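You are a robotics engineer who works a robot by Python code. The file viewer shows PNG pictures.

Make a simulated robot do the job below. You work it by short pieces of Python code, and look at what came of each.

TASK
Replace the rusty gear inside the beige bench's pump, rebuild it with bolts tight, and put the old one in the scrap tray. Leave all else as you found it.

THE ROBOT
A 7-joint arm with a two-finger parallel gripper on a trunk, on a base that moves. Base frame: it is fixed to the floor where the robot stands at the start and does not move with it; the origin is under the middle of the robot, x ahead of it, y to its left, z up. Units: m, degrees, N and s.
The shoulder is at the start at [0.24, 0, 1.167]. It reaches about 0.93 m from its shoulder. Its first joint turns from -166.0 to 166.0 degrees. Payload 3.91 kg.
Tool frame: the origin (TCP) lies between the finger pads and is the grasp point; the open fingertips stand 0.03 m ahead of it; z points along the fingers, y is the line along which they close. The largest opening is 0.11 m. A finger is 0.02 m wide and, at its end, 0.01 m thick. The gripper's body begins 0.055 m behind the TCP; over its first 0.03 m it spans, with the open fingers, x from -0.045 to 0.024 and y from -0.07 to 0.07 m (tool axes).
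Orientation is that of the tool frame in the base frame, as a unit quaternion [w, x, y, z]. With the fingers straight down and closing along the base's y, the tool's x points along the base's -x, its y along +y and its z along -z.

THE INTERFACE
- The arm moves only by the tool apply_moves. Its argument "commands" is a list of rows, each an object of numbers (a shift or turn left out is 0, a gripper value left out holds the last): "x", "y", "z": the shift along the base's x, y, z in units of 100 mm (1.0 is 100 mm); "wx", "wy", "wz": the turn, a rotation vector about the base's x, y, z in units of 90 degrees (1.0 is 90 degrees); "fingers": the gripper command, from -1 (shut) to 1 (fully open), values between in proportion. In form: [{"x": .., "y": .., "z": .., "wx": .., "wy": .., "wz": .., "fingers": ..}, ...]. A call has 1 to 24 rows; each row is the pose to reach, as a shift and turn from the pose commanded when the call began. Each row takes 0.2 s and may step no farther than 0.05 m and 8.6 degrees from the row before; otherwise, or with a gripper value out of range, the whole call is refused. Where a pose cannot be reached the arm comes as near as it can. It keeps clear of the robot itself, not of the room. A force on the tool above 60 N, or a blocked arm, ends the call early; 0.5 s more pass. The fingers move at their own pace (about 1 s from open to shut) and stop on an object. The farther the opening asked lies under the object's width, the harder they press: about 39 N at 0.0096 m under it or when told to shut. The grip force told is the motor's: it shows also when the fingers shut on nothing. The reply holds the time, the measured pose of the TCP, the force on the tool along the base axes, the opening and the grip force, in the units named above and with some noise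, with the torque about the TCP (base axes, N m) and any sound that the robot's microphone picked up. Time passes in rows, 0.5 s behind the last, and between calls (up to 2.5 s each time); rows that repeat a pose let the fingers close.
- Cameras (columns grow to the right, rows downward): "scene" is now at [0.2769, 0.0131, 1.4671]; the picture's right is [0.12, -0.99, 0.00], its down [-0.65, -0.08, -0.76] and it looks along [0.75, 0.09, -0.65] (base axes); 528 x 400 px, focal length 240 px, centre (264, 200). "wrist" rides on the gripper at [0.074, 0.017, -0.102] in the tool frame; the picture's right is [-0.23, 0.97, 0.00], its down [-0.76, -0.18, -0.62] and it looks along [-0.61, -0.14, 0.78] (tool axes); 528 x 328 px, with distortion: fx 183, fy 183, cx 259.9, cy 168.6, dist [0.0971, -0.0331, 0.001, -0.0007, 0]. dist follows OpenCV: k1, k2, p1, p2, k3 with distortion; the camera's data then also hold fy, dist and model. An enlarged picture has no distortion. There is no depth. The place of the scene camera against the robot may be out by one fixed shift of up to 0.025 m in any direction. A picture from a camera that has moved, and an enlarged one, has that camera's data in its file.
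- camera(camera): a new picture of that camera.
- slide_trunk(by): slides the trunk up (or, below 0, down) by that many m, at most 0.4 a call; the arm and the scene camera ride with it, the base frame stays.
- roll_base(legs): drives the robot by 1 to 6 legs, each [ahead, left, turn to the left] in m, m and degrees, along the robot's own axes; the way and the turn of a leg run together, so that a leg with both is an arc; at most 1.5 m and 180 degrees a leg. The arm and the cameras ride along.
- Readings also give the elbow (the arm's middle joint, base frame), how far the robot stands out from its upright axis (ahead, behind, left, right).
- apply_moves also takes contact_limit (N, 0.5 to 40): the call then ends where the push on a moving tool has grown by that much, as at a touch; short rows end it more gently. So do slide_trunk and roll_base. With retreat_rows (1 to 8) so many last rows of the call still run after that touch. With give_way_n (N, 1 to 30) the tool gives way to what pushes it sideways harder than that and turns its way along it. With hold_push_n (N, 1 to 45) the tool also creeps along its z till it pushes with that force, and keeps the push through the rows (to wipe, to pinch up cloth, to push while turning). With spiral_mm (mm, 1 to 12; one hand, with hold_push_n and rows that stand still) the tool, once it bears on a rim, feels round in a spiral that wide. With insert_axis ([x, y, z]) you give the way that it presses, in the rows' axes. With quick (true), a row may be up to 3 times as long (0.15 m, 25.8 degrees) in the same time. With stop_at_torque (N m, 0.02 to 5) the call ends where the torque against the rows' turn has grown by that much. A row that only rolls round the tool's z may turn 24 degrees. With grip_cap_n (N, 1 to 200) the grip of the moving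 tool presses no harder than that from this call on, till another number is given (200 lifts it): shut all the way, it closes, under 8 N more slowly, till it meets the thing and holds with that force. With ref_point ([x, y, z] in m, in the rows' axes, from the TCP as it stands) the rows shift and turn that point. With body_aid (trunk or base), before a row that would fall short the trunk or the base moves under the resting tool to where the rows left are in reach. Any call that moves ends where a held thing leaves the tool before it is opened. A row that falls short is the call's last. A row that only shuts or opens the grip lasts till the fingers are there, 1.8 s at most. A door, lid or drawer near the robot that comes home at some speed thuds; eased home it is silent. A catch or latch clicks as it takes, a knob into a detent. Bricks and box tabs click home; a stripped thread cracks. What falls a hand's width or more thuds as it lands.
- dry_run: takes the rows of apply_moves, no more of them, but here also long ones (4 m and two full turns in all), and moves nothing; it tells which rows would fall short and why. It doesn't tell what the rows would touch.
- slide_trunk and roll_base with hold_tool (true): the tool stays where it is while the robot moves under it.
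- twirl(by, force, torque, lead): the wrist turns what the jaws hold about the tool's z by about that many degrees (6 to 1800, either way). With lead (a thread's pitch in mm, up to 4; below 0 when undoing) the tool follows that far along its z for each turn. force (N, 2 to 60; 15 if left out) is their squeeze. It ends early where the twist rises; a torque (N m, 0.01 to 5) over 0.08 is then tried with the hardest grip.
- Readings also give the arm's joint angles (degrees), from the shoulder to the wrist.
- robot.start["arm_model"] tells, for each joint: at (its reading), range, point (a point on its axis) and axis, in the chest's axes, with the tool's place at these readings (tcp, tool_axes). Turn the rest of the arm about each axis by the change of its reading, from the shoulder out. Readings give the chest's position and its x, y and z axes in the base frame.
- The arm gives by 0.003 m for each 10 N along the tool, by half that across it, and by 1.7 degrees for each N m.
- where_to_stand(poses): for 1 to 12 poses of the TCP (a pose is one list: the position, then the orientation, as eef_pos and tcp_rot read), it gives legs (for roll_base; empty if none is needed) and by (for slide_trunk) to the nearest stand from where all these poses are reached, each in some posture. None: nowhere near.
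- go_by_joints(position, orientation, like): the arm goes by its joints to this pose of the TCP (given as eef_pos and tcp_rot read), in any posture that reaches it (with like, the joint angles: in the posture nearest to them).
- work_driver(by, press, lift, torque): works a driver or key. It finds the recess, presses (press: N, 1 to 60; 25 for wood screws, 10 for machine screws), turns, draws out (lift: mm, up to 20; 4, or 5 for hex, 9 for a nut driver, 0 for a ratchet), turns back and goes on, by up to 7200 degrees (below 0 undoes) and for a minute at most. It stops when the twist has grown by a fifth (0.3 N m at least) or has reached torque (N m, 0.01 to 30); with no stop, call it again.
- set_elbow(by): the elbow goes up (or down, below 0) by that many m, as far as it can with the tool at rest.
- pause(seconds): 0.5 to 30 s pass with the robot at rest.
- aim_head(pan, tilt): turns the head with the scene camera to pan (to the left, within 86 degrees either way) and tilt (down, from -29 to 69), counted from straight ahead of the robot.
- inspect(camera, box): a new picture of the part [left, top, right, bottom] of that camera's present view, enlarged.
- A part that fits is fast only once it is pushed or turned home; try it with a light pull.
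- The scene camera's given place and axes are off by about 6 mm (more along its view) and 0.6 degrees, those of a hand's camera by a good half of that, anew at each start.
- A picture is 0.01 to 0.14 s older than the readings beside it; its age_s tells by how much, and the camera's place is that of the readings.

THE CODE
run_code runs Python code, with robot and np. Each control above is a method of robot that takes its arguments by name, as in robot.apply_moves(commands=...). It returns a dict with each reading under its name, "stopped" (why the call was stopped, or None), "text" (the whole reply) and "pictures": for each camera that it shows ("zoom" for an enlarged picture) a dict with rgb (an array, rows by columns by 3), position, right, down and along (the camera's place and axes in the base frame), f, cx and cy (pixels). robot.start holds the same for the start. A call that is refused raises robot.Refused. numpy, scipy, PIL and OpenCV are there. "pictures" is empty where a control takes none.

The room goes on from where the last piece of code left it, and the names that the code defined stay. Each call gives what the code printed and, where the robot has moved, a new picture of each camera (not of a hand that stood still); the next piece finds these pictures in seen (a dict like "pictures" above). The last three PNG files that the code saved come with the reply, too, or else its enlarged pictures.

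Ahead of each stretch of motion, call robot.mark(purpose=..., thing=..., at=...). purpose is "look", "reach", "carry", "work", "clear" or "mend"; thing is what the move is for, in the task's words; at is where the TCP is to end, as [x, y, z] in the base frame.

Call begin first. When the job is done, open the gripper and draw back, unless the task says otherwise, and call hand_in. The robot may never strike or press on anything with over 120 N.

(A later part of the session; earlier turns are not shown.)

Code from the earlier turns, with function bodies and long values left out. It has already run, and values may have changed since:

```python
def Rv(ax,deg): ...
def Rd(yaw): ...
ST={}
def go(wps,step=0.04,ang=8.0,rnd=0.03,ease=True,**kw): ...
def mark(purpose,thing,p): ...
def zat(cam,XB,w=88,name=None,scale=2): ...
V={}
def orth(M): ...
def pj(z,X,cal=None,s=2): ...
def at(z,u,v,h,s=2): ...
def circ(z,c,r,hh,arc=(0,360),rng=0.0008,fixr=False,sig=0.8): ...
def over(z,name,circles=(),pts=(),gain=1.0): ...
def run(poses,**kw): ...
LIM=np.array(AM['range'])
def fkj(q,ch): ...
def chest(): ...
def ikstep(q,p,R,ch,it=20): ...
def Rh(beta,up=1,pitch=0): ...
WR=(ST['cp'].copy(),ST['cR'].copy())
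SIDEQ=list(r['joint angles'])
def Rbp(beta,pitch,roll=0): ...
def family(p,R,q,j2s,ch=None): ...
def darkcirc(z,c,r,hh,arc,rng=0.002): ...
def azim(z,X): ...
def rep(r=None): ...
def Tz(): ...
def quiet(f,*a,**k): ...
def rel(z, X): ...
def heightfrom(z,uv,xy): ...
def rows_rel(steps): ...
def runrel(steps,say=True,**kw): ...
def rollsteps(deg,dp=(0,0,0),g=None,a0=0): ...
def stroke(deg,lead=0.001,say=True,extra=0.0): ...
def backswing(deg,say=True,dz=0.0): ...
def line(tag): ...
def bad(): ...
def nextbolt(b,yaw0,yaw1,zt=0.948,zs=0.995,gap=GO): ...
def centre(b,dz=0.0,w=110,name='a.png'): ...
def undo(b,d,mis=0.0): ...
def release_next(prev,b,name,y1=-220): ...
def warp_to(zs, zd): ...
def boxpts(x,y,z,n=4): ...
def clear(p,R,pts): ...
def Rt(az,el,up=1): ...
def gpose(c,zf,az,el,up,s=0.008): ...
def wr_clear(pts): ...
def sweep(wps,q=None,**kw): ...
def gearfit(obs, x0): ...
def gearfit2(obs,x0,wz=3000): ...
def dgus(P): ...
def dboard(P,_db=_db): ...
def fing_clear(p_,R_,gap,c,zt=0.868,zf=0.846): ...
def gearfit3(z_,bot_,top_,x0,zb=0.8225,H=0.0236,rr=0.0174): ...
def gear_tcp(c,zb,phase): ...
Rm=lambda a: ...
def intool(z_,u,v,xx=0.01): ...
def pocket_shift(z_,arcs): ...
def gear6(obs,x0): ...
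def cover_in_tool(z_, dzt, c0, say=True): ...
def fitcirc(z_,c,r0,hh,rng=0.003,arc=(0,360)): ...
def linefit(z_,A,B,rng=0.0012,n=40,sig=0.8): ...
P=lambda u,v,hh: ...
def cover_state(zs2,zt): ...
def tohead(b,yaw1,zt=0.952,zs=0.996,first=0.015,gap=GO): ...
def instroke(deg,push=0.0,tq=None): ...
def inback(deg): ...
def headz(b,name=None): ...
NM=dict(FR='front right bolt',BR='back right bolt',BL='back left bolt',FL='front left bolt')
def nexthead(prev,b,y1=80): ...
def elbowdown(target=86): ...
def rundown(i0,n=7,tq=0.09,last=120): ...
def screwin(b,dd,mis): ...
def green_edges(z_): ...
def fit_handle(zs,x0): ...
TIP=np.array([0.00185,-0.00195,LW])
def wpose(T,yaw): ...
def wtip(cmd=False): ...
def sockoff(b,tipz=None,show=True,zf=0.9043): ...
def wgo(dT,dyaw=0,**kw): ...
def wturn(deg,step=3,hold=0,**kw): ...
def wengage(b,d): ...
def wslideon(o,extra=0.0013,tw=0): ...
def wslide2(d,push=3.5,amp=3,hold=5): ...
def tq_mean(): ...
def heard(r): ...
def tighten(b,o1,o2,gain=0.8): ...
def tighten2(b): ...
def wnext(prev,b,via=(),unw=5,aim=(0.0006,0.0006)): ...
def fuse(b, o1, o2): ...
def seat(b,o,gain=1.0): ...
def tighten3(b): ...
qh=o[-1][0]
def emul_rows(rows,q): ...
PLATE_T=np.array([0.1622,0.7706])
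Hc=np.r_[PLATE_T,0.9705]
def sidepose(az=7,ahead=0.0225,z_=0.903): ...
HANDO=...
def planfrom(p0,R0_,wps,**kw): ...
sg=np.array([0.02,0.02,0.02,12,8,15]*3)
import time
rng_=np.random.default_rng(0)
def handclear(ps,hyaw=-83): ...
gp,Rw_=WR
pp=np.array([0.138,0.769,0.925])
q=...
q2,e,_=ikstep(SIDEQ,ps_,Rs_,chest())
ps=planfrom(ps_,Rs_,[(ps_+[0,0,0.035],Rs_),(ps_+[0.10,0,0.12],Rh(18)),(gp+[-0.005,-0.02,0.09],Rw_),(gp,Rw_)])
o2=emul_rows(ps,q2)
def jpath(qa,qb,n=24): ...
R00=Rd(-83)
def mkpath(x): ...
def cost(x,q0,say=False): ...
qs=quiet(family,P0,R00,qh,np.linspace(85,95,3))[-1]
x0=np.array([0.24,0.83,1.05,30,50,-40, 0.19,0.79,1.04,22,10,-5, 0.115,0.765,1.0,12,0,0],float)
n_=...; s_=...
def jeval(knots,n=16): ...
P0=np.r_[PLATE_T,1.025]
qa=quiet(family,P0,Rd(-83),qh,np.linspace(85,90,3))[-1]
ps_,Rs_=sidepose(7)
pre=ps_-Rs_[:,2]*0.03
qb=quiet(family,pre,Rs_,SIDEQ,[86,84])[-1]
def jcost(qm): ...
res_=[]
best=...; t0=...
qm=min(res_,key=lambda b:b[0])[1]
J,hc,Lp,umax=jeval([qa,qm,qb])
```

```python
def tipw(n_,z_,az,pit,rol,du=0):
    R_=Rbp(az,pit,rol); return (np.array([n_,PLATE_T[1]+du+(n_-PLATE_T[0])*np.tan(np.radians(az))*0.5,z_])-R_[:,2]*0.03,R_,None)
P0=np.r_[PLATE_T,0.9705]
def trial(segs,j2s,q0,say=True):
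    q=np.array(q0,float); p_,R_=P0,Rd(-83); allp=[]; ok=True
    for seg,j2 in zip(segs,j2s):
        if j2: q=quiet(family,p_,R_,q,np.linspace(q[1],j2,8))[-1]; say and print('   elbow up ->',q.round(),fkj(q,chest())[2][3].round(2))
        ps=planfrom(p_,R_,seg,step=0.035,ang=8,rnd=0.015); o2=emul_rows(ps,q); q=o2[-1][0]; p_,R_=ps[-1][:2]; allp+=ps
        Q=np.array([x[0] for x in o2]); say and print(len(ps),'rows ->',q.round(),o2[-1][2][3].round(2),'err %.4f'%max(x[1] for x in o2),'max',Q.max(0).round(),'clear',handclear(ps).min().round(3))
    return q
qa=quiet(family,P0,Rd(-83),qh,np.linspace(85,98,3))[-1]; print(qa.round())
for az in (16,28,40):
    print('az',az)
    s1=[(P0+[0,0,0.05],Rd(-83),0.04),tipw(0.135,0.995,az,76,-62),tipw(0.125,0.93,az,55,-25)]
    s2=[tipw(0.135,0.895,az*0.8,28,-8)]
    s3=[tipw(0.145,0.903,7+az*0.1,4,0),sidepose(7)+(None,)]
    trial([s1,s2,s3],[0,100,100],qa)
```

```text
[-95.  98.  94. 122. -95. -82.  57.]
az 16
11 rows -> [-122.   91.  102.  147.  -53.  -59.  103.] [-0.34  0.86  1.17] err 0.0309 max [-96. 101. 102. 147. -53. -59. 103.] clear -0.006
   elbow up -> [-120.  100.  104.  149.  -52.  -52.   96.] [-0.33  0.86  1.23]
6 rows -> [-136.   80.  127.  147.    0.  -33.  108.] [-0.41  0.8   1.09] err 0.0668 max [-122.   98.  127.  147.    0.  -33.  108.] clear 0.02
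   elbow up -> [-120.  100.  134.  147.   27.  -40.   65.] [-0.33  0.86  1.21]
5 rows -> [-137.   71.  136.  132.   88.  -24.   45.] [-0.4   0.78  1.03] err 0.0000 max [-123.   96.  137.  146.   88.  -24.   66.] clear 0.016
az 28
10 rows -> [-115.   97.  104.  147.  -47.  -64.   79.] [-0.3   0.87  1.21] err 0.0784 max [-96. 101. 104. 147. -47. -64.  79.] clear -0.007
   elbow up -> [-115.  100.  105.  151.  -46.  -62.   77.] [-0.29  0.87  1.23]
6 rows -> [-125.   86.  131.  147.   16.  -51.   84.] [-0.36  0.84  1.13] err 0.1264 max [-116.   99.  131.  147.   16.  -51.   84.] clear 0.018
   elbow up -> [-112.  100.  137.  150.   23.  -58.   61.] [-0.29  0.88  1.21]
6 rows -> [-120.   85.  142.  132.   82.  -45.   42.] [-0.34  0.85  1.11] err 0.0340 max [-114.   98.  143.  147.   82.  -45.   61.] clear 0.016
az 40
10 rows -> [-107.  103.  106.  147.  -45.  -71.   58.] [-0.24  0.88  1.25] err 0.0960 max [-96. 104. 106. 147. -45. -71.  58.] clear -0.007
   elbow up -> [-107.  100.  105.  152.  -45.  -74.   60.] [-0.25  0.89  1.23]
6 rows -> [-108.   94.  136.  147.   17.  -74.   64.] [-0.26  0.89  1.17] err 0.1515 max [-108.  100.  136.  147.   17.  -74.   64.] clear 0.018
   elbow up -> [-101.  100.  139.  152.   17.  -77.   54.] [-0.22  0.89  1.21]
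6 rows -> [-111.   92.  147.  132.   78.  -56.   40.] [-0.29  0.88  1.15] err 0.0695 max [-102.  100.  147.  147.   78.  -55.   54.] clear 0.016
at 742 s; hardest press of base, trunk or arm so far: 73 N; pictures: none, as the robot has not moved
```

```python
P0=np.r_[PLATE_T,1.016]; R00=Rd(-83)
def mkpath(x):
    wps=[]
    for k in range(3):
        n_,u_,z_,az,pit,rol=x[6*k:6*k+6]; wps.append((np.array([n_,u_,z_]),Rbp(az,pit,rol),None))
    ps_,Rs_=sidepose(); wps+=[(ps_-Rs_[:,2]*0.024,Rs_,None)]; return wps
def cost(x,q0,say=False):
    ps=planfrom(P0,R00,mkpath(x),step=0.04,ang=8,rnd=0.03); q=np.array(q0,float); Q=[]; E=0
    for p_,R_,_ in ps:
        q,e,pts=ikstep(q,p_,R_,chest(),it=5); Q.append(q); E=max(E,e)
    mids=[((a[0]+b[0])/2,orth(a[1]+b[1])) for a,b in zip(ps[:-1],ps[1:])]
    Q=np.array(Q); hc=handclear([p_[:2] for p_ in ps[1:]]+mids); m=np.minimum(Q-LIM[:,0],LIM[:,1]-Q).min(); Lp=np.linalg.norm(np.diff([p_[0] for p_ in ps],axis=0),axis=1).sum()
    umax=max((p_+HANDO[:,:3]@R_.T)[:,1].max() for p_,R_,_ in ps)
    c=len(ps)*0.3+Lp*20+max(0,-120-Q[:,0].min())*2+max(0,Q[:,1].max()-102)*2+max(0,75-Q[:,1].min())*2+max(0,0.015-hc.min())*3000+E*3000+max(0,3-m)*3+max(0,np.abs(np.diff(Q,axis=0)).max()-20)+max(0,25-np.abs(Q[:,5]).min())+max(0,umax-0.96)*1000
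    if say: print('rows',len(ps),'len',Lp.round(2),'clear',hc.min().round(3),'margin',m.round(1),'err',round(E,4),'umax',umax.round(3)); [print('  ',q_.round(),p_[0].round(3)) for q_,p_ in zip(Q[::3],ps[::3])]; print('  ',Q[-1].round())
    return c
qs=quiet(family,P0,R00,qh,np.linspace(85,92,3))[-1]
x0=np.array([0.22,0.86,1.03,55,62,-35, 0.20,0.90,0.95,42,28,-15, 0.115,0.84,0.91,22,3,0],float); print(cost(x0,qs,True))
t0=time.time(); best=(cost(x0,qs),x0); s_=1.0; n_=0
while time.time()-t0<90:
    x=best[1]+sg*s_*rng_.standard_normal(18)*(rng_.random(18)<0.3); c=cost(x,qs); n_+=1
    if c<best[0]: best=(c,x)
    s_=max(0.15,0.9*(1-(time.time()-t0)/90))
print(n_,best[0],best[1].reshape(3,6).round(3)); cost(best[1],qs,True); XS=best[1].copy()
```

```text
rows 17 len 0.34 clear -0.008 margin 8.2 err 0.0 umax 0.938
   [-95.  93.  84. 121. -91. -94.  59.] [0.172 0.785 1.018]
   [-97.  95.  88. 121. -68. -85.  64.] [0.214 0.856 1.023]
   [-103.   94.   99.  129.  -41.  -73.   69.] [0.21  0.881 0.989]
   [-110.   89.  113.  132.   -5.  -61.   71.] [0.193 0.892 0.951]
   [-126.   81.  128.  135.   39.  -46.   68.] [0.142 0.859 0.923]
   [-139.   74.  137.  133.   88.  -27.   45.] [0.116 0.781 0.904]
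   [-138.   75.  139.  133.   94.  -27.   40.]
118.92635609280214
759 76.74427486339356 [[  0.209   0.889   1.031  65.888  58.589 -33.459]
 [  0.196   0.924   0.977  49.162  22.589 -18.752]
 [  0.126   0.821   0.919  10.379  -8.617  15.882]]
rows 21 len 0.35 clear -0.004 margin 0.9 err 0.0 umax 0.959
   [-96.  93.  84. 121. -91. -94.  57.] [0.169 0.788 1.018]
   [-97.  97.  88. 119. -68. -87.  57.] [0.203 0.877 1.027]
   [-101.   97.   98.  127.  -42.  -78.   58.] [0.203 0.905 1.007]
   [-106.   95.  112.  131.   -8.  -70.   57.] [0.195 0.914 0.981]
   [-112.   91.  126.  134.   29.  -63.   56.] [0.171 0.887 0.956]
   [-117.   89.  138.  130.   66.  -58.   51.] [0.145 0.847 0.934]
   [-119.   89.  145.  129.   87.  -55.   44.] [0.122 0.798 0.913]
   [-120.   89.  146.  133.   84.  -50.   39.]
at 742 s; hardest press of base, trunk or arm so far: 73 N; pictures: none, as the robot has not moved
```

```python
def whichpart(p_,R_):
    hd=np.array([np.cos(np.radians(-83)),np.sin(np.radians(-83)),0]); X=p_+HANDO[:,:3]@R_.T; rr=HANDO[:,3]
    t=np.clip((X-Hc)@hd,-0.06,0.06); d1=np.linalg.norm(X-Hc-t[:,None]*hd,axis=1)-0.008-rr
    d2=np.linalg.norm(X-np.c_[np.tile(Hc[:2],(len(X),1)),np.clip(X[:,2],0.82,0.97)],axis=1)-0.005-rr
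    return round(d1.min(),3),HANDO[d1.argmin()].round(3),round(d2.min(),3)
for p_,R_,_ in planfrom(P0,R00,mkpath(XS),step=0.04,ang=8,rnd=0.03): print(p_.round(3),whichpart(p_,R_),handclear([(p_,R_)]).round(3))
```

```text
[0.169 0.788 1.018] (np.float64(0.012), array([-0.01 , -0.022,  0.03 ,  0.   ]), np.float64(0.017)) [0.012]
[0.181 0.818 1.022] (np.float64(0.009), array([-0.01 , -0.031,  0.03 ,  0.   ]), np.float64(0.039)) [0.009]
[0.193 0.848 1.026] (np.float64(0.016), array([-0.01 , -0.036,  0.03 ,  0.   ]), np.float64(0.071)) [0.016]
[0.203 0.877 1.027] (np.float64(0.046), array([-0.01 , -0.036,  0.03 ,  0.   ]), np.float64(0.086)) [0.046]
[0.205 0.891 1.021] (np.float64(0.057), array([-0.01 , -0.036, -0.013,  0.   ]), np.float64(0.078)) [0.057]
[0.205 0.898 1.015] (np.float64(0.045), array([-0.047, -0.04 , -0.065,  0.   ]), np.float64(0.072)) [0.045]
[0.203 0.905 1.007] (np.float64(0.028), array([-0.047, -0.04 , -0.065,  0.   ]), np.float64(0.069)) [0.028]
[0.201 0.91  0.997] (np.float64(0.017), array([-0.047, -0.029, -0.065,  0.   ]), np.float64(0.061)) [0.017]
[0.198 0.914 0.989] (np.float64(0.01), array([-0.047, -0.006, -0.065,  0.   ]), np.float64(0.047)) [0.01]
[0.195 0.914 0.981] (np.float64(0.001), array([-0.047,  0.006, -0.086,  0.   ]), np.float64(0.031)) [0.001]
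[0.188 0.91  0.972] (np.float64(-0.004), array([-0.039,  0.029, -0.086,  0.   ]), np.float64(0.023)) [-0.004]
[0.18  0.9   0.964] (np.float64(-0.003), array([-0.024,  0.057, -0.077,  0.   ]), np.float64(0.019)) [-0.003]
[0.171 0.887 0.956] (np.float64(-0.003), array([ 0.   ,  0.036, -0.055,  0.   ]), np.float64(0.022)) [-0.003]
[0.162 0.874 0.949] (np.float64(0.005), array([ 0.008,  0.057, -0.055,  0.   ]), np.float64(0.023)) [0.005]
[0.154 0.86  0.942] (np.float64(0.011), array([ 0.01 ,  0.028, -0.013,  0.   ]), np.float64(0.029)) [0.011]
[0.145 0.847 0.934] (np.float64(0.024), array([ 0.01 ,  0.036, -0.013,  0.   ]), np.float64(0.036)) [0.024]
[0.136 0.834 0.927] (np.float64(0.029), array([0.01 , 0.022, 0.03 , 0.   ]), np.float64(0.031)) [0.023]
[0.129 0.821 0.921] (np.float64(0.025), array([ 0.01 , -0.022,  0.03 ,  0.   ]), np.float64(0.014)) [0.013]
[0.122 0.798 0.913] (np.float64(0.033), array([ 0.01 , -0.034,  0.03 ,  0.   ]), np.float64(-0.001)) [-0.001]
[0.118 0.774 0.906] (np.float64(0.046), array([ 0.01 , -0.036,  0.03 ,  0.   ]), np.float64(0.013)) [0.013]
[0.116 0.765 0.903] (np.float64(0.052), array([0.01 , 0.022, 0.03 , 0.   ]), np.float64(0.023)) [0.016]
at 742 s; hardest press of base, trunk or arm so far: 73 N; pictures: none, as the robot has not moved
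```

```python
P0=np.r_[PLATE_T,1.02]
def topar(p_,R_):
    zz=R_[:,2]; az=np.degrees(np.arctan2(zz[1],zz[0])); pit=np.degrees(np.arcsin(-zz[2])); D=Rbp(az,pit,0).T@R_; return [*p_,az,pit,np.degrees(np.arctan2(D[1,0],D[0,0]))]
ps_,Rs_=sidepose(7)
q1=quiet(family,np.array([0.075,0.76,1.03]),Rd(-83),qh,[88,90,92])[-1]; q2=quiet(family,ps_-Rs_[:,2]*0.04,Rs_,SIDEQ,[88,88])[-1]; print(q1.round(),q2.round())
J=jpath(q1,q2,21); print(handclear(J).round(3)); print(np.array([topar(j[0],j[1]) for j in J[2::3]]).round(3))
def mkpath(x):
    wps=[]
    for k in range(len(x)//6):
        n_,u_,z_,az,pit,rol=x[6*k:6*k+6]; wps.append((np.array([n_,u_,z_]),Rbp(az,pit,rol),None))
    ps_,Rs_=sidepose(); wps+=[(ps_-Rs_[:,2]*0.03,Rs_,None)]; return wps
x0=np.r_[[0.095,0.79,1.02],topar(*J[2][:2])[3:],topar(*J[7][:2]),topar(*J[12][:2]),topar(*J[17][:2])]; x0[7]-=0.02; x0[13]-=0.02
sg=np.array([0.015,0.02,0.015,10,6,12]*4)
print(cost(x0,qs,True))
t0=time.time(); best=(cost(x0,qs),x0); s_=1.0; n_=0
while time.time()-t0<100:
    x=best[1]+sg*s_*rng_.standard_normal(24)*(rng_.random(24)<0.25); c=cost(x,qs); n_+=1
    if c<best[0]: best=(c,x)
    s_=max(0.15,0.9*(1-(time.time()-t0)/100))
print(n_,best[0],best[1].reshape(4,6).round(3)); cost(best[1],qs,True); XS=best[1].copy()
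```

```text
[-109.   92.   79.  135.  -99.  -96.   57.] [-125.   88.  146.  134.   89.  -47.   38.]
[0.051 0.03  0.014 0.014 0.03  0.041 0.03  0.024 0.021 0.021 0.021 0.022 0.022 0.014 0.017 0.024 0.014 0.013 0.021 0.01  0.016]
[[  0.094   0.814   0.998  64.121  76.256 -37.26 ]
 [  0.111   0.886   0.971  64.767  55.747 -38.007]
 [  0.12    0.931   0.963  61.442  36.478 -36.002]
 [  0.128   0.941   0.962  53.746  19.882 -30.881]
 [  0.131   0.911   0.956  41.481   7.552 -22.519]
 [  0.125   0.849   0.936  25.3     0.833 -11.633]
 [  0.1     0.763   0.903   7.      0.      0.   ]]
rows 19 len 0.33 clear 0.004 margin 0.7 err 0.0 umax 0.951
   [-100.   93.   83.  126.  -92.  -94.   55.] [0.141 0.777 1.02 ]
   [-111.   94.   90.  138.  -66.  -88.   51.] [0.104 0.833 0.998]
   [-113.   92.  105.  138.  -30.  -81.   47.] [0.118 0.898 0.966]
   [-116.   90.  117.  139.    3.  -73.   46.] [0.126 0.909 0.961]
   [-120.   90.  129.  137.   35.  -63.   44.] [0.128 0.886 0.95 ]
   [-122.   90.  139.  134.   65.  -55.   40.] [0.123 0.836 0.931]
   [-122.   89.  146.  134.   86.  -49.   39.] [0.11  0.764 0.903]
   [-122.   89.  146.  134.   86.  -49.   39.]
54.125537905298756
700 21.179900937143955 [[  0.126   0.811   1.032  62.643  85.567 -42.696]
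 [  0.096   0.869   0.985  56.831  49.923 -68.709]
 [  0.097   0.851   0.955  64.029   5.414 -50.389]
 [  0.088   0.845   0.942  25.88   -1.96  -14.147]]
rows 23 len 0.24 clear 0.015 margin 0.0 err 0.0 umax 0.9
   [-99.  93.  82. 123. -95. -95.  56.] [0.147 0.788 1.025]
   [-112.   92.   85.  133.  -76.  -87.   44.] [0.113 0.836 1.012]
   [-118.   88.   96.  143.  -43.  -84.   27.] [0.098 0.861 0.986]
   [-113.   88.  114.  147.   -6.  -93.   19.] [0.096 0.859 0.969]
   [-104.   87.  133.  142.   26. -106.   16.] [0.096 0.852 0.956]
   [-102.   97.  147.  141.   42.  -97.   18.] [0.092 0.848 0.949]
   [-115.   98.  147.  137.   63.  -73.   28.] [0.09  0.841 0.942]
   [-120.   91.  147.  134.   83.  -53.   38.] [0.107 0.775 0.908]
   [-120.   90.  147.  134.   85.  -51.   39.]
at 742 s; hardest press of base, trunk or arm so far: 73 N; pictures: none, as the robot has not moved
```

```python
zs=V['plate_now']; HB=fitcirc(zs,[0.163,0.7715],0.0084,0.8402,0.001)[0][:2]
REL={}
for k,(u,v) in dict(m4=(349,435),m3=(163,464),g1=(254,198)).items():
    c0=at(zs,u,v,0.8402); c=fitcirc(zs,c0[:2],0.0064,0.8402,0.001); REL[k]=(c[0][:2]-HB,c[1]); print(k,REL[k])
XA=x0.copy()
def holeoff2(show=True):
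    g=wtip(); tipz=g[2]; Hh=np.r_[PLATE_T,0.8402]; out=[]
    zs_=zat('scene',Hh+[0,0.02,0.005],70); zw_=zat('wrist',Hh+[0,0.015,0.005],110)
    for z_,arcw,bias in ((zs_,(-65,65),np.array([0.001,0.001])),(zw_,(-75,30),np.zeros(2))):
        hs=[]
        for k,(dv,rr) in REL.items():
            c=np.r_[PLATE_T+bias+dv,0.8402]; uv=pj(z_,c)
            if not(50<uv[0]<1006 and 50<uv[1]<2*z_['rgb'].shape[0]-50): continue
            c0,r_,e=circ(z_,c,rr,0.8402,rng=0.0025); c0,r_,e=circ(z_,c0,rr,0.8402,rng=0.0006,fixr=True)
            if e<0.00006: hs.append(c0[:2]-dv)
        hc=np.mean(hs,0) if hs else PLATE_T+bias
        a_=azim(z_,Hh); rs,qs_=darkcirc(z_,g+np.r_[bias,0],0.008,tipz+0.020,(a_+arcw[0],a_+arcw[1]),0.003)
        out.append(rs-hc); print(z_['cam'],'socket-hole mm',((rs-hc)*1e3).round(2),round(qs_),len(hs),'tip z',tipz.round(4))
        if show: over(z_,'a.png' if z_ is zs_ else 'b.png',circles=[(np.r_[hc,0.8402],0.0084),(np.r_[rs,tipz+0.02],0.008)],gain=1.2)
    return out
ST['K']=0.3; T=wtip(True); R_=Rv([0,0,1],5)@ST['cR']
mark('clear',NM['BL'],ST['cp']+[0,0,0.02])
r=quiet(run,[(T-(Rv([0,0,1],2.5)@ST['cR'])@TIP,Rv([0,0,1],2.5)@ST['cR'],None),(T-R_@TIP,R_,None),(T+[0,0,0.005]-R_@TIP,R_,None),(T+[0,0,0.012]-R_@TIP,R_,None)])
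print('lifted: tip',wtip().round(4),'F',r['force'],'Tz',Tz(),r['stopped'])
if not r['stopped'] and wtip()[2]>0.914:
    mark('carry','wrench',[*PLATE_T,0.971]); ST['K']=0.5
    wps=[wpose([0.184,0.56,0.935],-65),wpose([0.208,0.615,0.938],-69),wpose([0.18,0.74,0.90],-80),wpose([*PLATE_T,0.87],-83),wpose([*PLATE_T,0.844],-83)]
    r=go(wps,step=0.03,rnd=0.012)
    oo=holeoff2()
```

```text
m4 (array([-0.0126,  0.0411]), np.float64(0.006468593798220899))
m3 (array([-0.0184,  0.0723]), np.float64(0.006460809192987967))
g1 (array([0.0354, 0.0721]), np.float64(0.006444620852947021))
lifted: tip [0.1844 0.5591 0.9182] F [-0.1, -0.2, -2.3] Tz 0.01 None
   track err mm [-0.3  0.3 -1. ] deg [ 0.03 -0.11 -0.2 ]
t 746.0 p [0.1619 0.7709 0.9886] cp [0.162  0.7707 0.989 ] yaw -83.2 z [ 0.017 -0.011 -1.   ] F [ 0.3  0.9 -2.7] T [0.03 0.06 0.  ] gap 0.0159 39.8
   q [-96.0, 87.9, 85.1, 122.0, -90.9, -94.2, 57.2] elbow [-0.18   0.897  1.157] trunk [-0.685, -0.003]
scene socket-hole mm [0.26 0.63] 12 3 tip z 0.843
wrist socket-hole mm [-0.55 -0.33] 16 1 tip z 0.843
at 746 s; hardest press of base, trunk or arm so far: 73 N; pictures: scene, wrist, a.png, b.png
```

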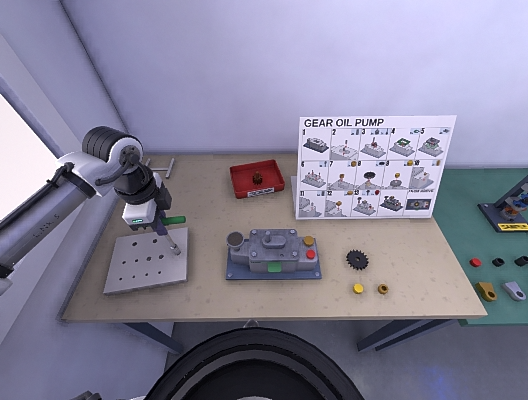

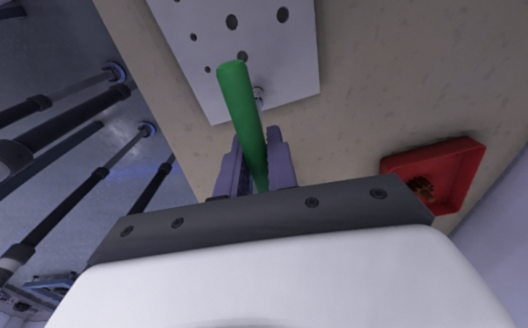

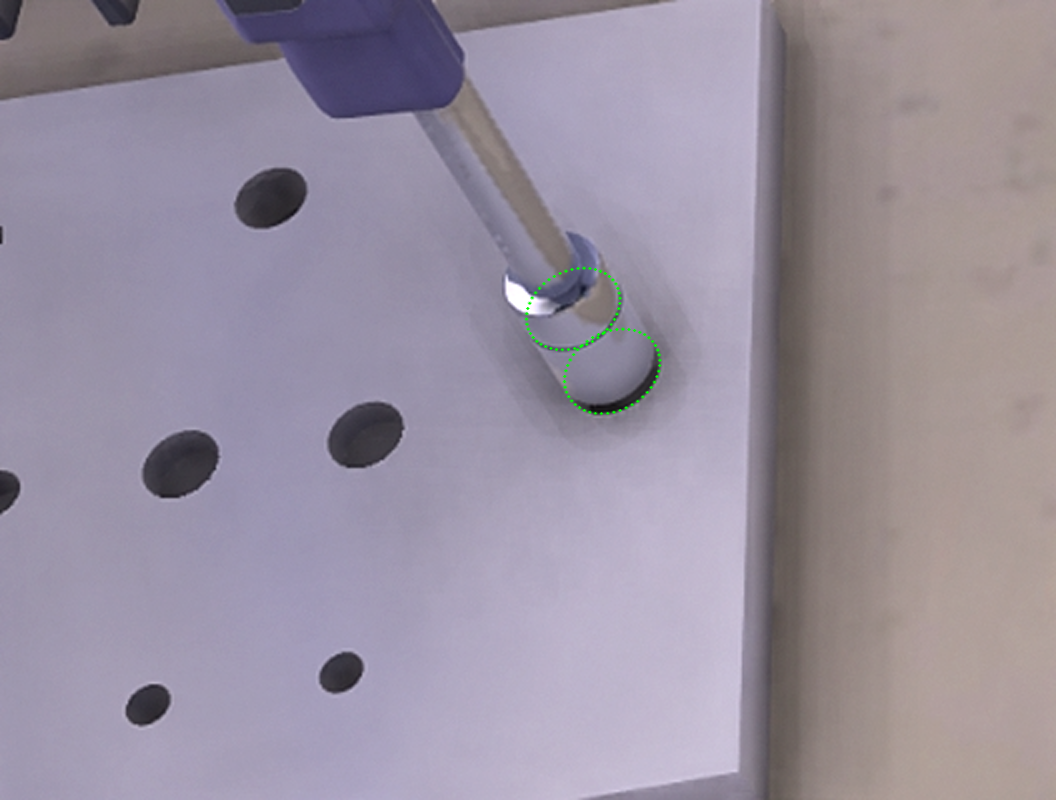

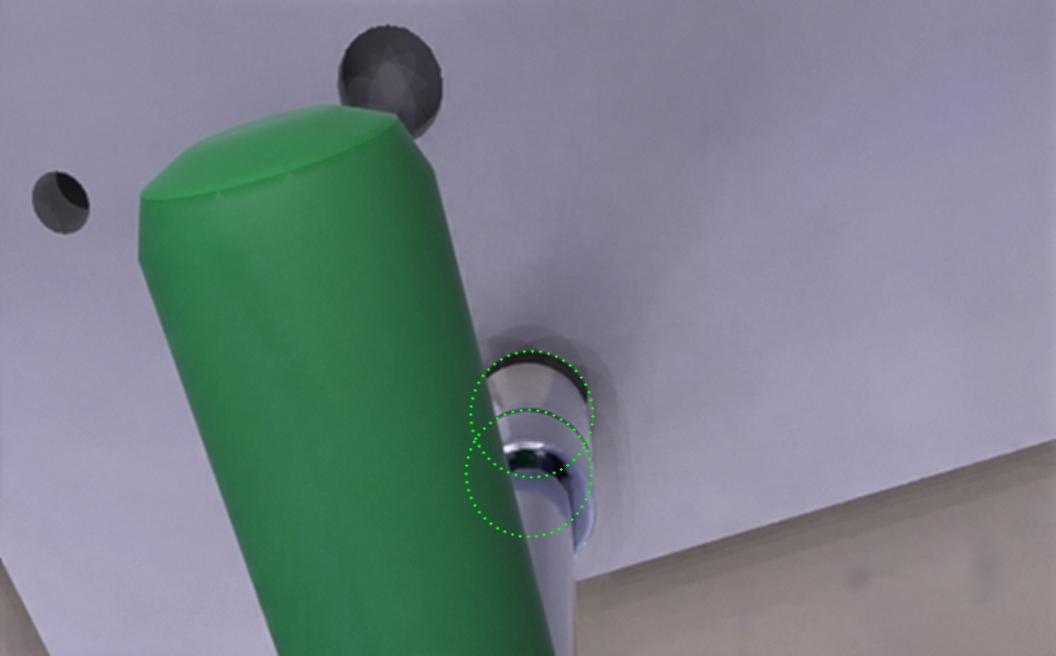

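```python
ST['K']=0.0; T=wtip(True); R_=ST['cR'].copy(); T1=T+[0.0003,0,0]
r=go([(T1+[0,0,-0.0005]-R_@TIP,R_),(np.r_[T1[:2],0.822]-R_@TIP,R_)],step=0.003,rnd=0,contact_limit=3); print(wtip())
oo=holeoff2()
```

```text
t 747.3 p [0.1609 0.7706 0.9866] cp [0.1621 0.7707 0.9866] yaw -83.2 z [ 0.016 -0.011 -1.   ] F [ 0.3  0.9 -1.8] T [ 0.02 -0.   -0.01] gap 0.0159 39.2
   q [-96.1, 88.3, 85.6, 122.0, -91.0, -93.5, 57.2] elbow [-0.181  0.899  1.161] trunk [-0.685, -0.003]
   >> stopped in row 4: the force on the tool changed by as much as was asked; the commanded pose now lies on the row's line, as far along as the tool got
[0.161  0.7705 0.8411]
scene socket-hole mm [0.07 0.32] 13 3 tip z 0.8411
wrist socket-hole mm [-0.47 -0.55] 15 1 tip z 0.8411
at 747 s; hardest press of base, trunk or arm so far: 73 N; pictures: scene, wrist, a.png, b.png
```

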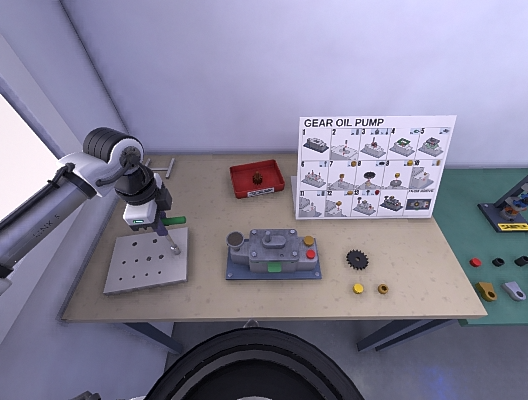

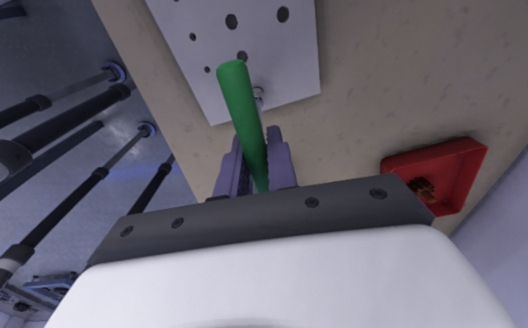

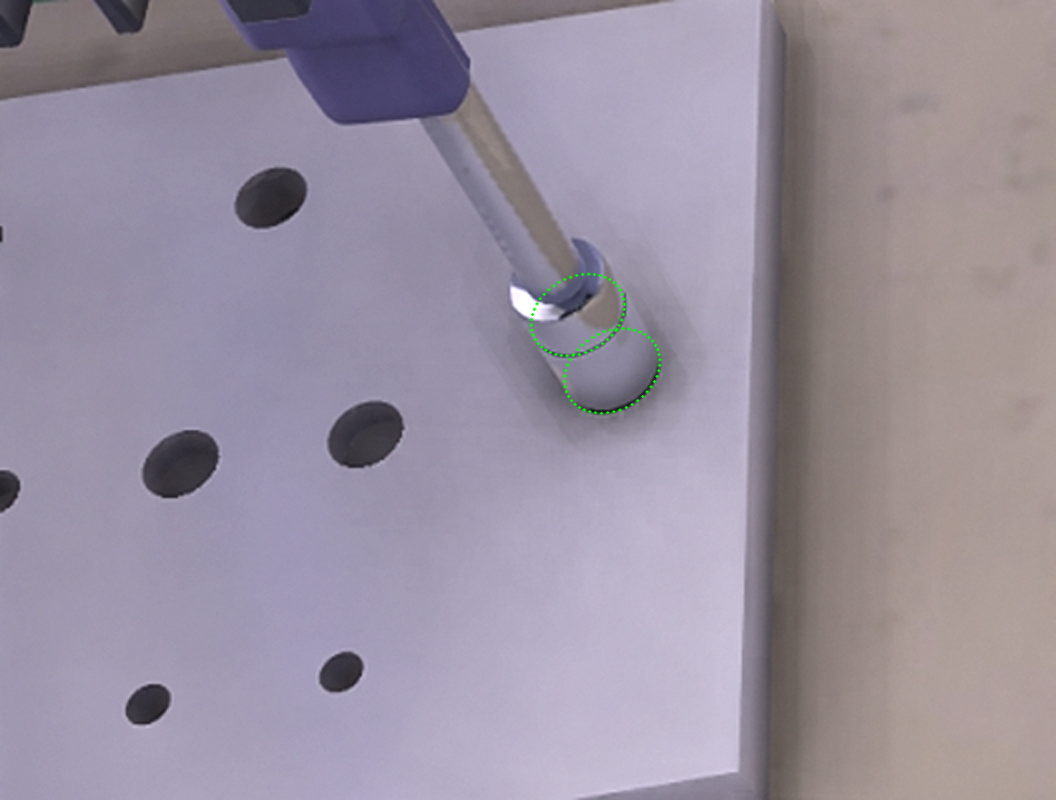

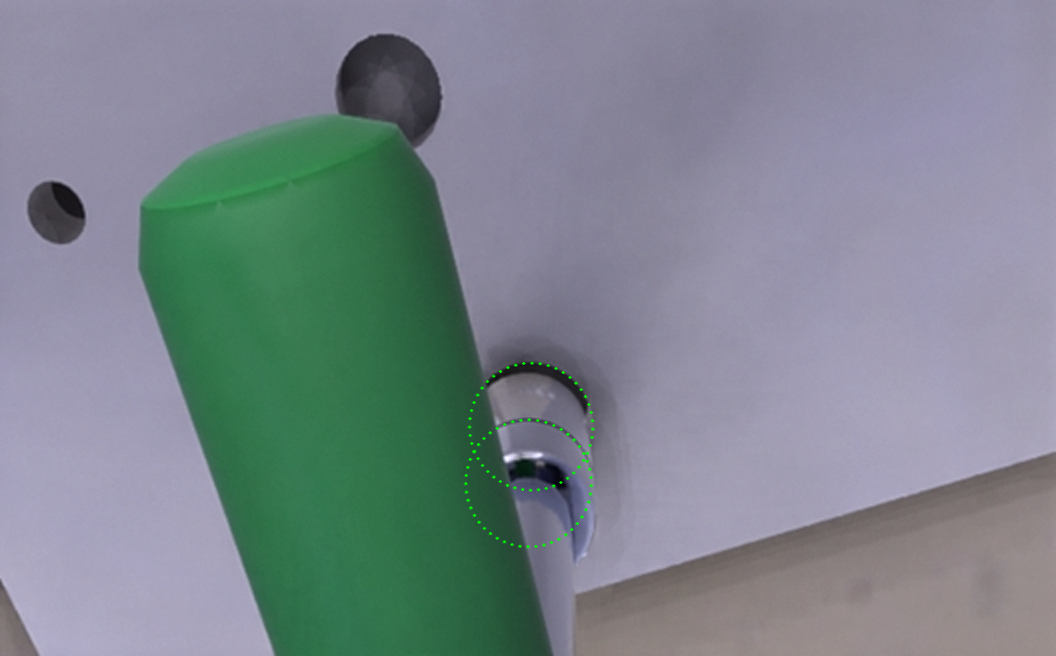

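```python
T=wtip(True); R_=ST['cR'].copy(); T1=T+[0.0007,0.0006,0]
r=go([(T1+[0,0,0.0003]-R_@TIP,R_),(np.r_[T1[:2],0.822]-R_@TIP,R_)],step=0.002,rnd=0,ease=False,contact_limit=3); print(wtip())
oo=holeoff2()
```

```text
t 748.7 p [0.1625 0.7717 0.9868] cp [0.1621 0.7707 0.9868] yaw -83.2 z [ 0.016 -0.011 -1.   ] F [-0.6  0.3 -1.6] T [0.02 0.02 0.02] gap 0.0159 39.3
   q [-96.0, 88.2, 85.6, 121.7, -91.0, -93.6, 57.4] elbow [-0.181  0.898  1.163] trunk [-0.685, -0.003]
   >> stopped in row 4: the force on the tool changed by as much as was asked; the commanded pose now lies on the row's line, as far along as the tool got
[0.1626 0.7717 0.8413]
scene socket-hole mm [1.08 1.13] 12 3 tip z 0.8413
wrist socket-hole mm [0.42 0.34] 13 1 tip z 0.8413
at 749 s; hardest press of base, trunk or arm so far: 73 N; pictures: scene, wrist, a.png, b.png
```

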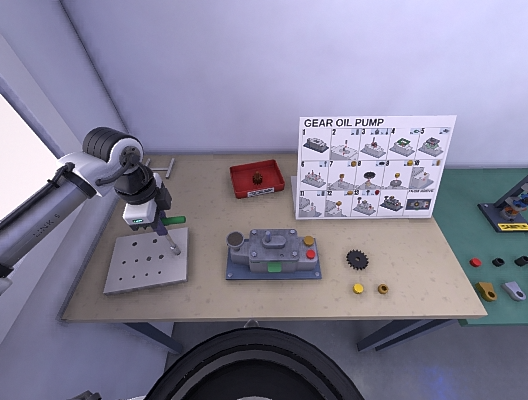

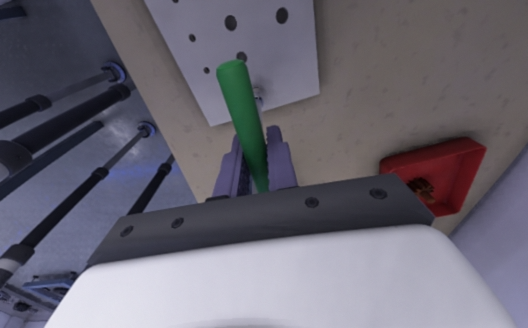

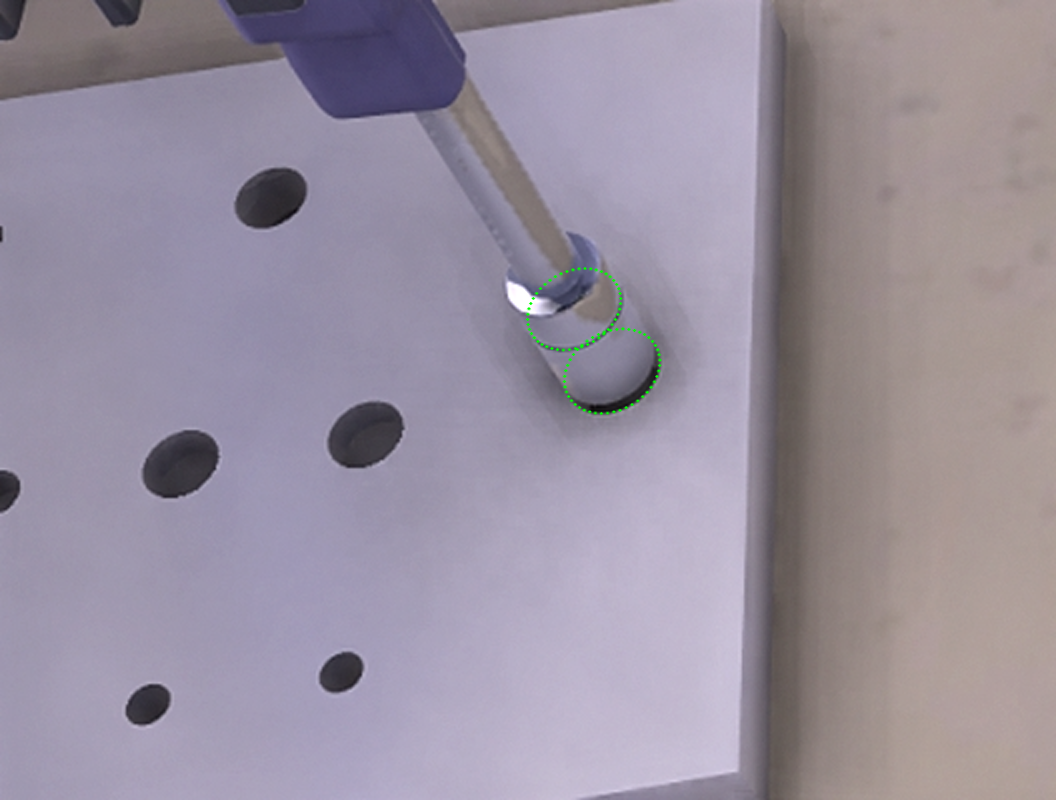

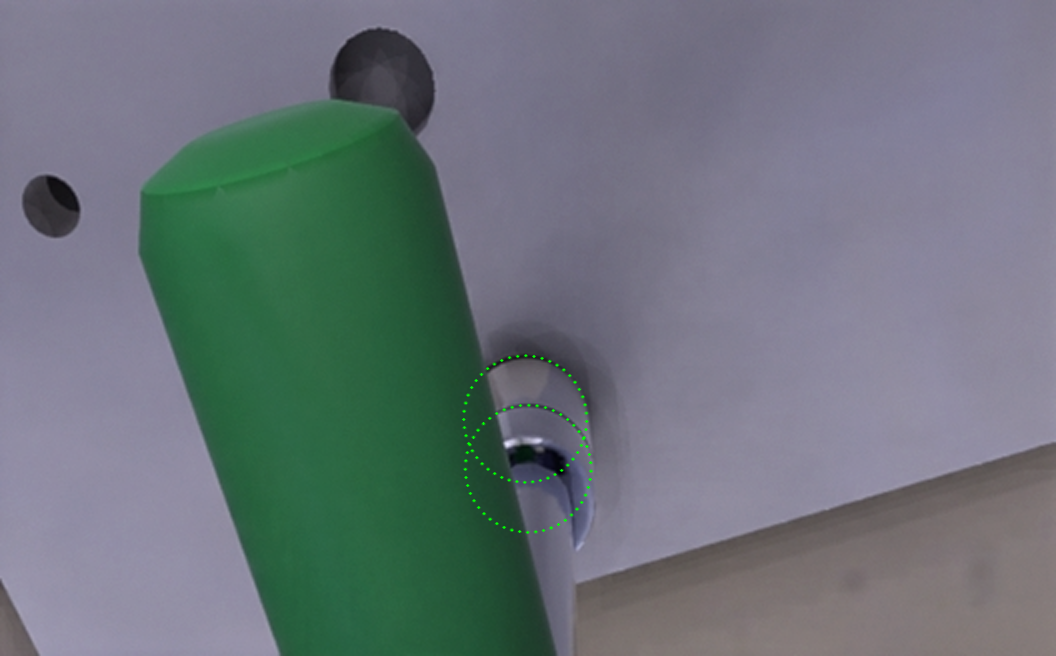

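```python
rep()
o=holeoff2()
```

```text
t 748.7 p [0.1625 0.7717 0.9868] cp [0.1621 0.7707 0.9868] yaw -83.2 z [ 0.016 -0.011 -1.   ] F [-0.6  0.3 -1.6] T [0.02 0.02 0.02] gap 0.0159 39.3
   q [-96.0, 88.2, 85.6, 121.7, -91.0, -93.6, 57.4] elbow [-0.181  0.898  1.163] trunk [-0.685, -0.003]
   >> stopped in row 4: the force on the tool changed by as much as was asked; the commanded pose now lies on the row's line, as far along as the tool got
scene socket-hole mm [1.08 1.13] 12 3 tip z 0.8413
wrist socket-hole mm [0.41 0.34] 13 1 tip z 0.8413
at 749 s; hardest press of base, trunk or arm so far: 73 N; pictures: a.png, b.png
```

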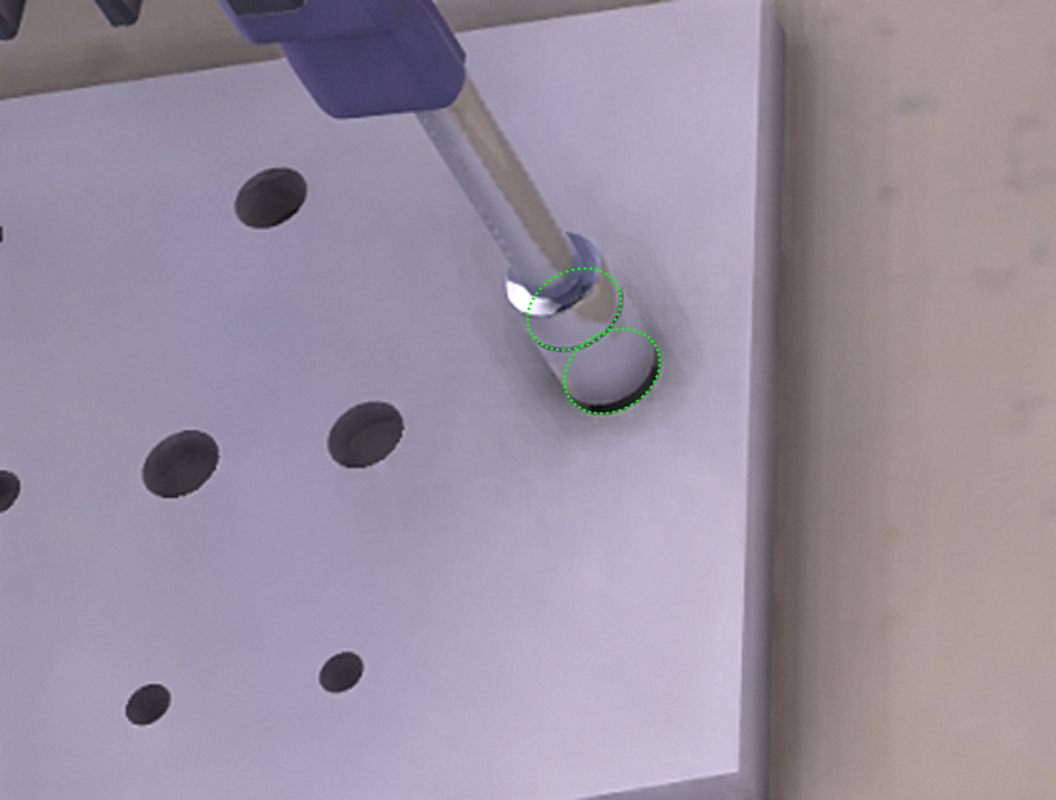

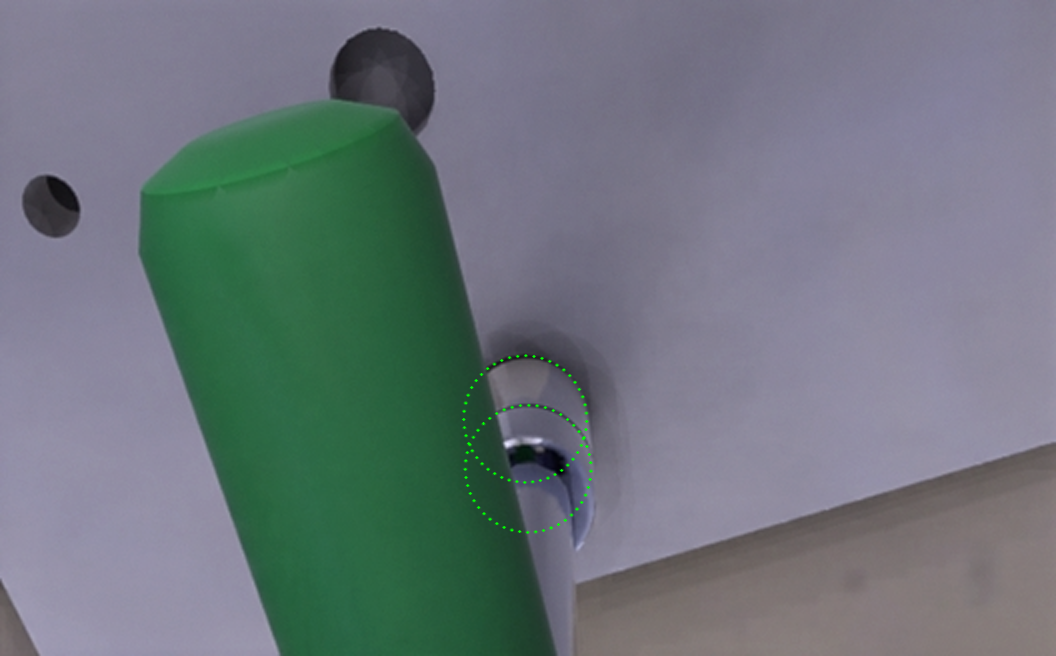

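```python
tz=wslide2([-0.0006,-0.0005],push=2.5,amp=2,hold=4)
o=holeoff2()
```

```text
t 751.1 p [0.1616 0.7709 0.9851] cp [0.1616 0.7709 0.9851] yaw -83.1 z [ 0.015 -0.009 -1.   ] F [0.5 0.2 2.4] T [0.02 0.02 0.02] gap 0.0159 39.1
   q [-96.0, 87.8, 85.6, 121.9, -90.5, -93.9, 57.1] elbow [-0.179  0.897  1.159] trunk [-0.685, -0.003]
   >> mean force: [0.3, 0.06, 0.76]
tip z 0.8396
scene socket-hole mm [0.38 0.77] 13 3 tip z 0.8396
wrist socket-hole mm [-0.27 -0.19] 12 1 tip z 0.8396
at 751 s; hardest press of base, trunk or arm so far: 73 N; pictures: scene, wrist, a.png, b.png
```

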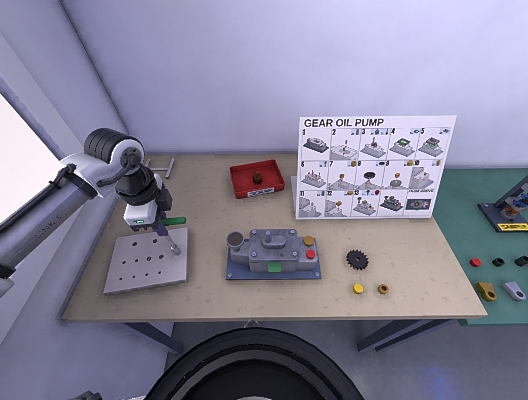

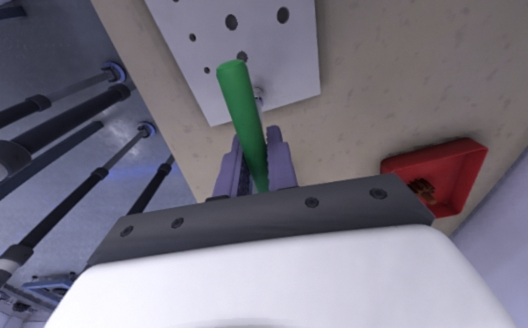

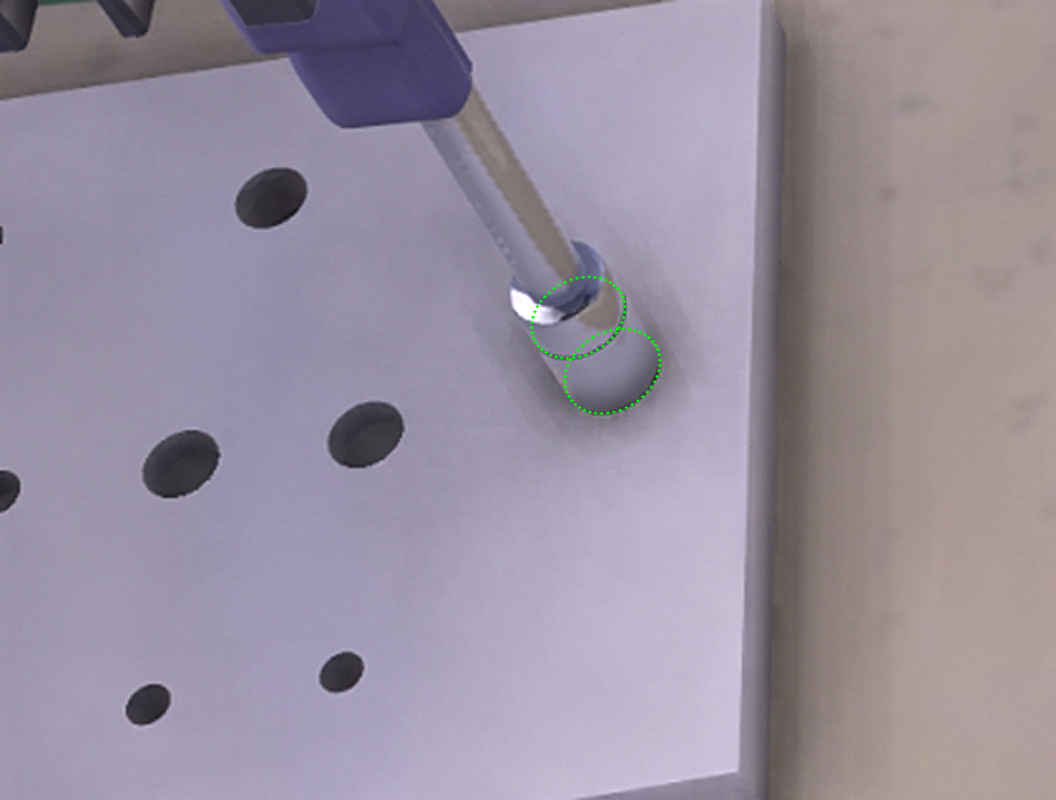

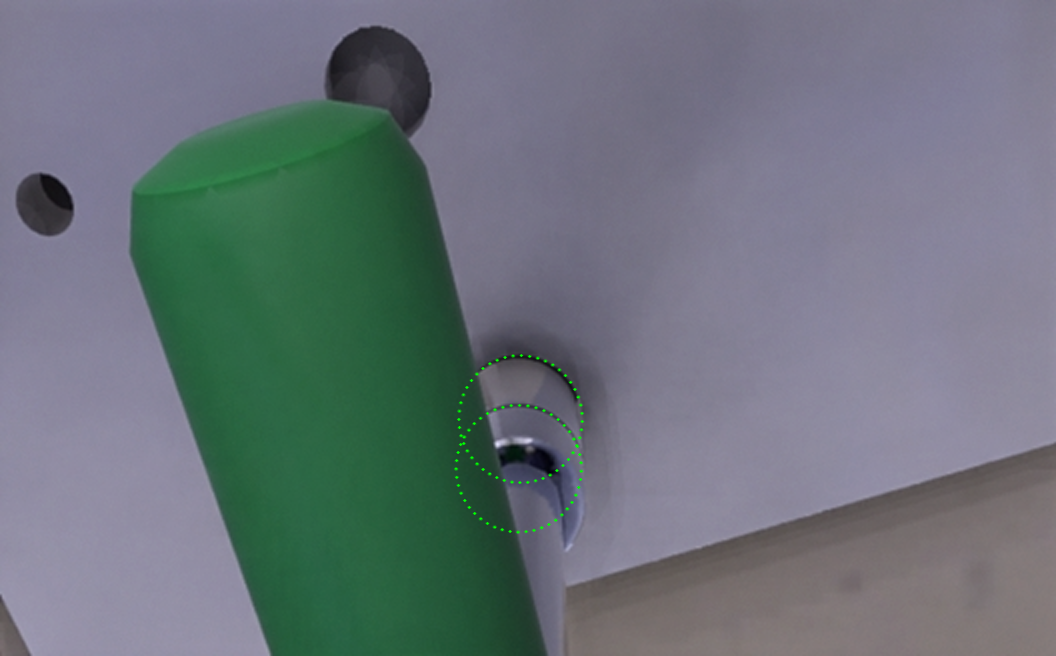

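```python
p0=ST['cp'].copy(); R0_=ST['cR'].copy()
r=run([(p0+[0.0001,0,-dz],R0_,None) for dz in (0.002,0.004,0.007,0.010,0.013,0.0155)],contact_limit=5)
print(wtip())
```

```text
t 752.3 p [0.1615 0.7705 0.9854] cp [0.1616 0.7709 0.9854] yaw -83.1 z [ 0.015 -0.01  -1.   ] F [ 0.6  0.5 -0.1] T [ 0.01 -0.03  0.  ] gap 0.0159 38.9
   q [-96.0, 87.7, 85.3, 122.0, -90.6, -94.2, 57.1] elbow [-0.182  0.899  1.158] trunk [-0.685, -0.003]
   >> stopped in row 3: the force on the tool changed by as much as was asked; the commanded pose now lies on the row's line, as far along as the tool got
[0.1615 0.7707 0.8399]
at 752 s; hardest press of base, trunk or arm so far: 73 N; pictures: scene, wrist
```

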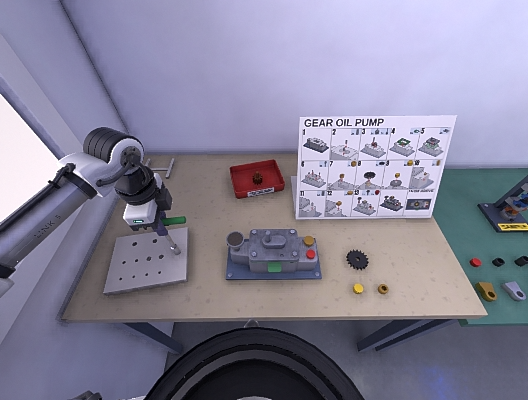

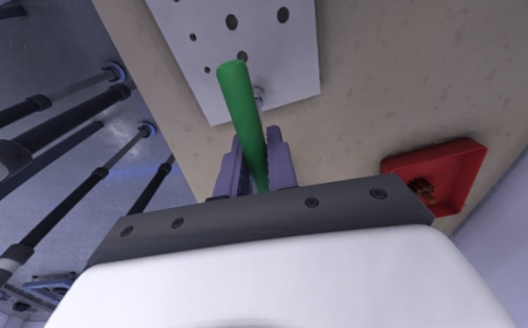

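```python
o=holeoff2(False)
Hh=np.r_[PLATE_T,0.8402]
z1=zat('scene',Hh+[0.001,0.001,0.002],24,'a.png',1); z2=zat('wrist',Hh+[0,0,0.002],30,'b.png',1)
print(z1['rgb'].shape)
```

```text
scene socket-hole mm [0.68 1.1 ] 13 3 tip z 0.8399
wrist socket-hole mm [-0.53 -0.3 ] 13 1 tip z 0.8399
(400, 528, 3)
at 752 s; hardest press of base, trunk or arm so far: 73 N; pictures: a.png, b.png
```

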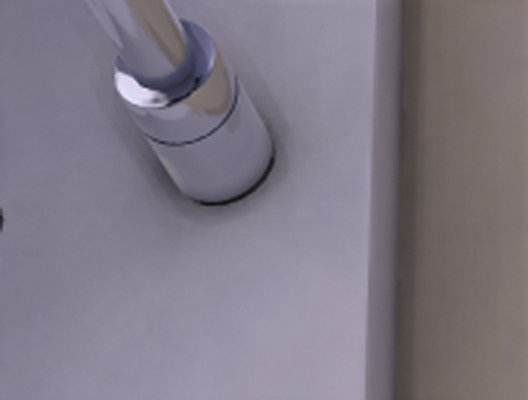

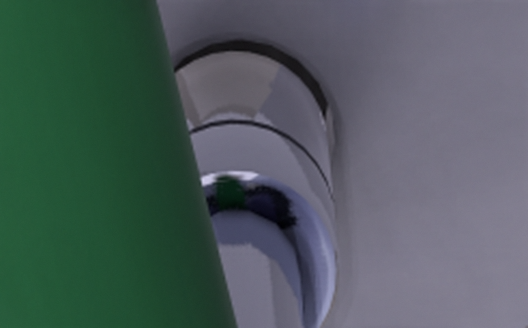

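```python
tz=wslide2([0.00045,0.00025],push=3,amp=2,hold=6)
if tz>0.837: o=holeoff2(False); z1=zat('scene',Hh+[0.001,0.001,0.002],24,'a.png',1); z2=zat('wrist',Hh+[0,0,0.002],30,'b.png',1)
```

```text
t 755.2 p [0.161  0.7717 0.9856] cp [0.161  0.7717 0.9856] yaw -83.0 z [ 0.015 -0.01  -1.   ] F [-0.3  0.7  2.3] T [0.01 0.   0.01] gap 0.0159 39.4
   q [-95.9, 87.3, 85.3, 122.0, -90.2, -94.4, 57.0] elbow [-0.179  0.899  1.155] trunk [-0.685, -0.003]
   >> mean force: [0.34, -0.13, 1.29]
tip z 0.8401
scene socket-hole mm [0.01 0.52] 12 3 tip z 0.8401
wrist socket-hole mm [-0.4  0. ] 13 1 tip z 0.8401
at 755 s; hardest press of base, trunk or arm so far: 73 N; pictures: scene, wrist, a.png, b.png
```

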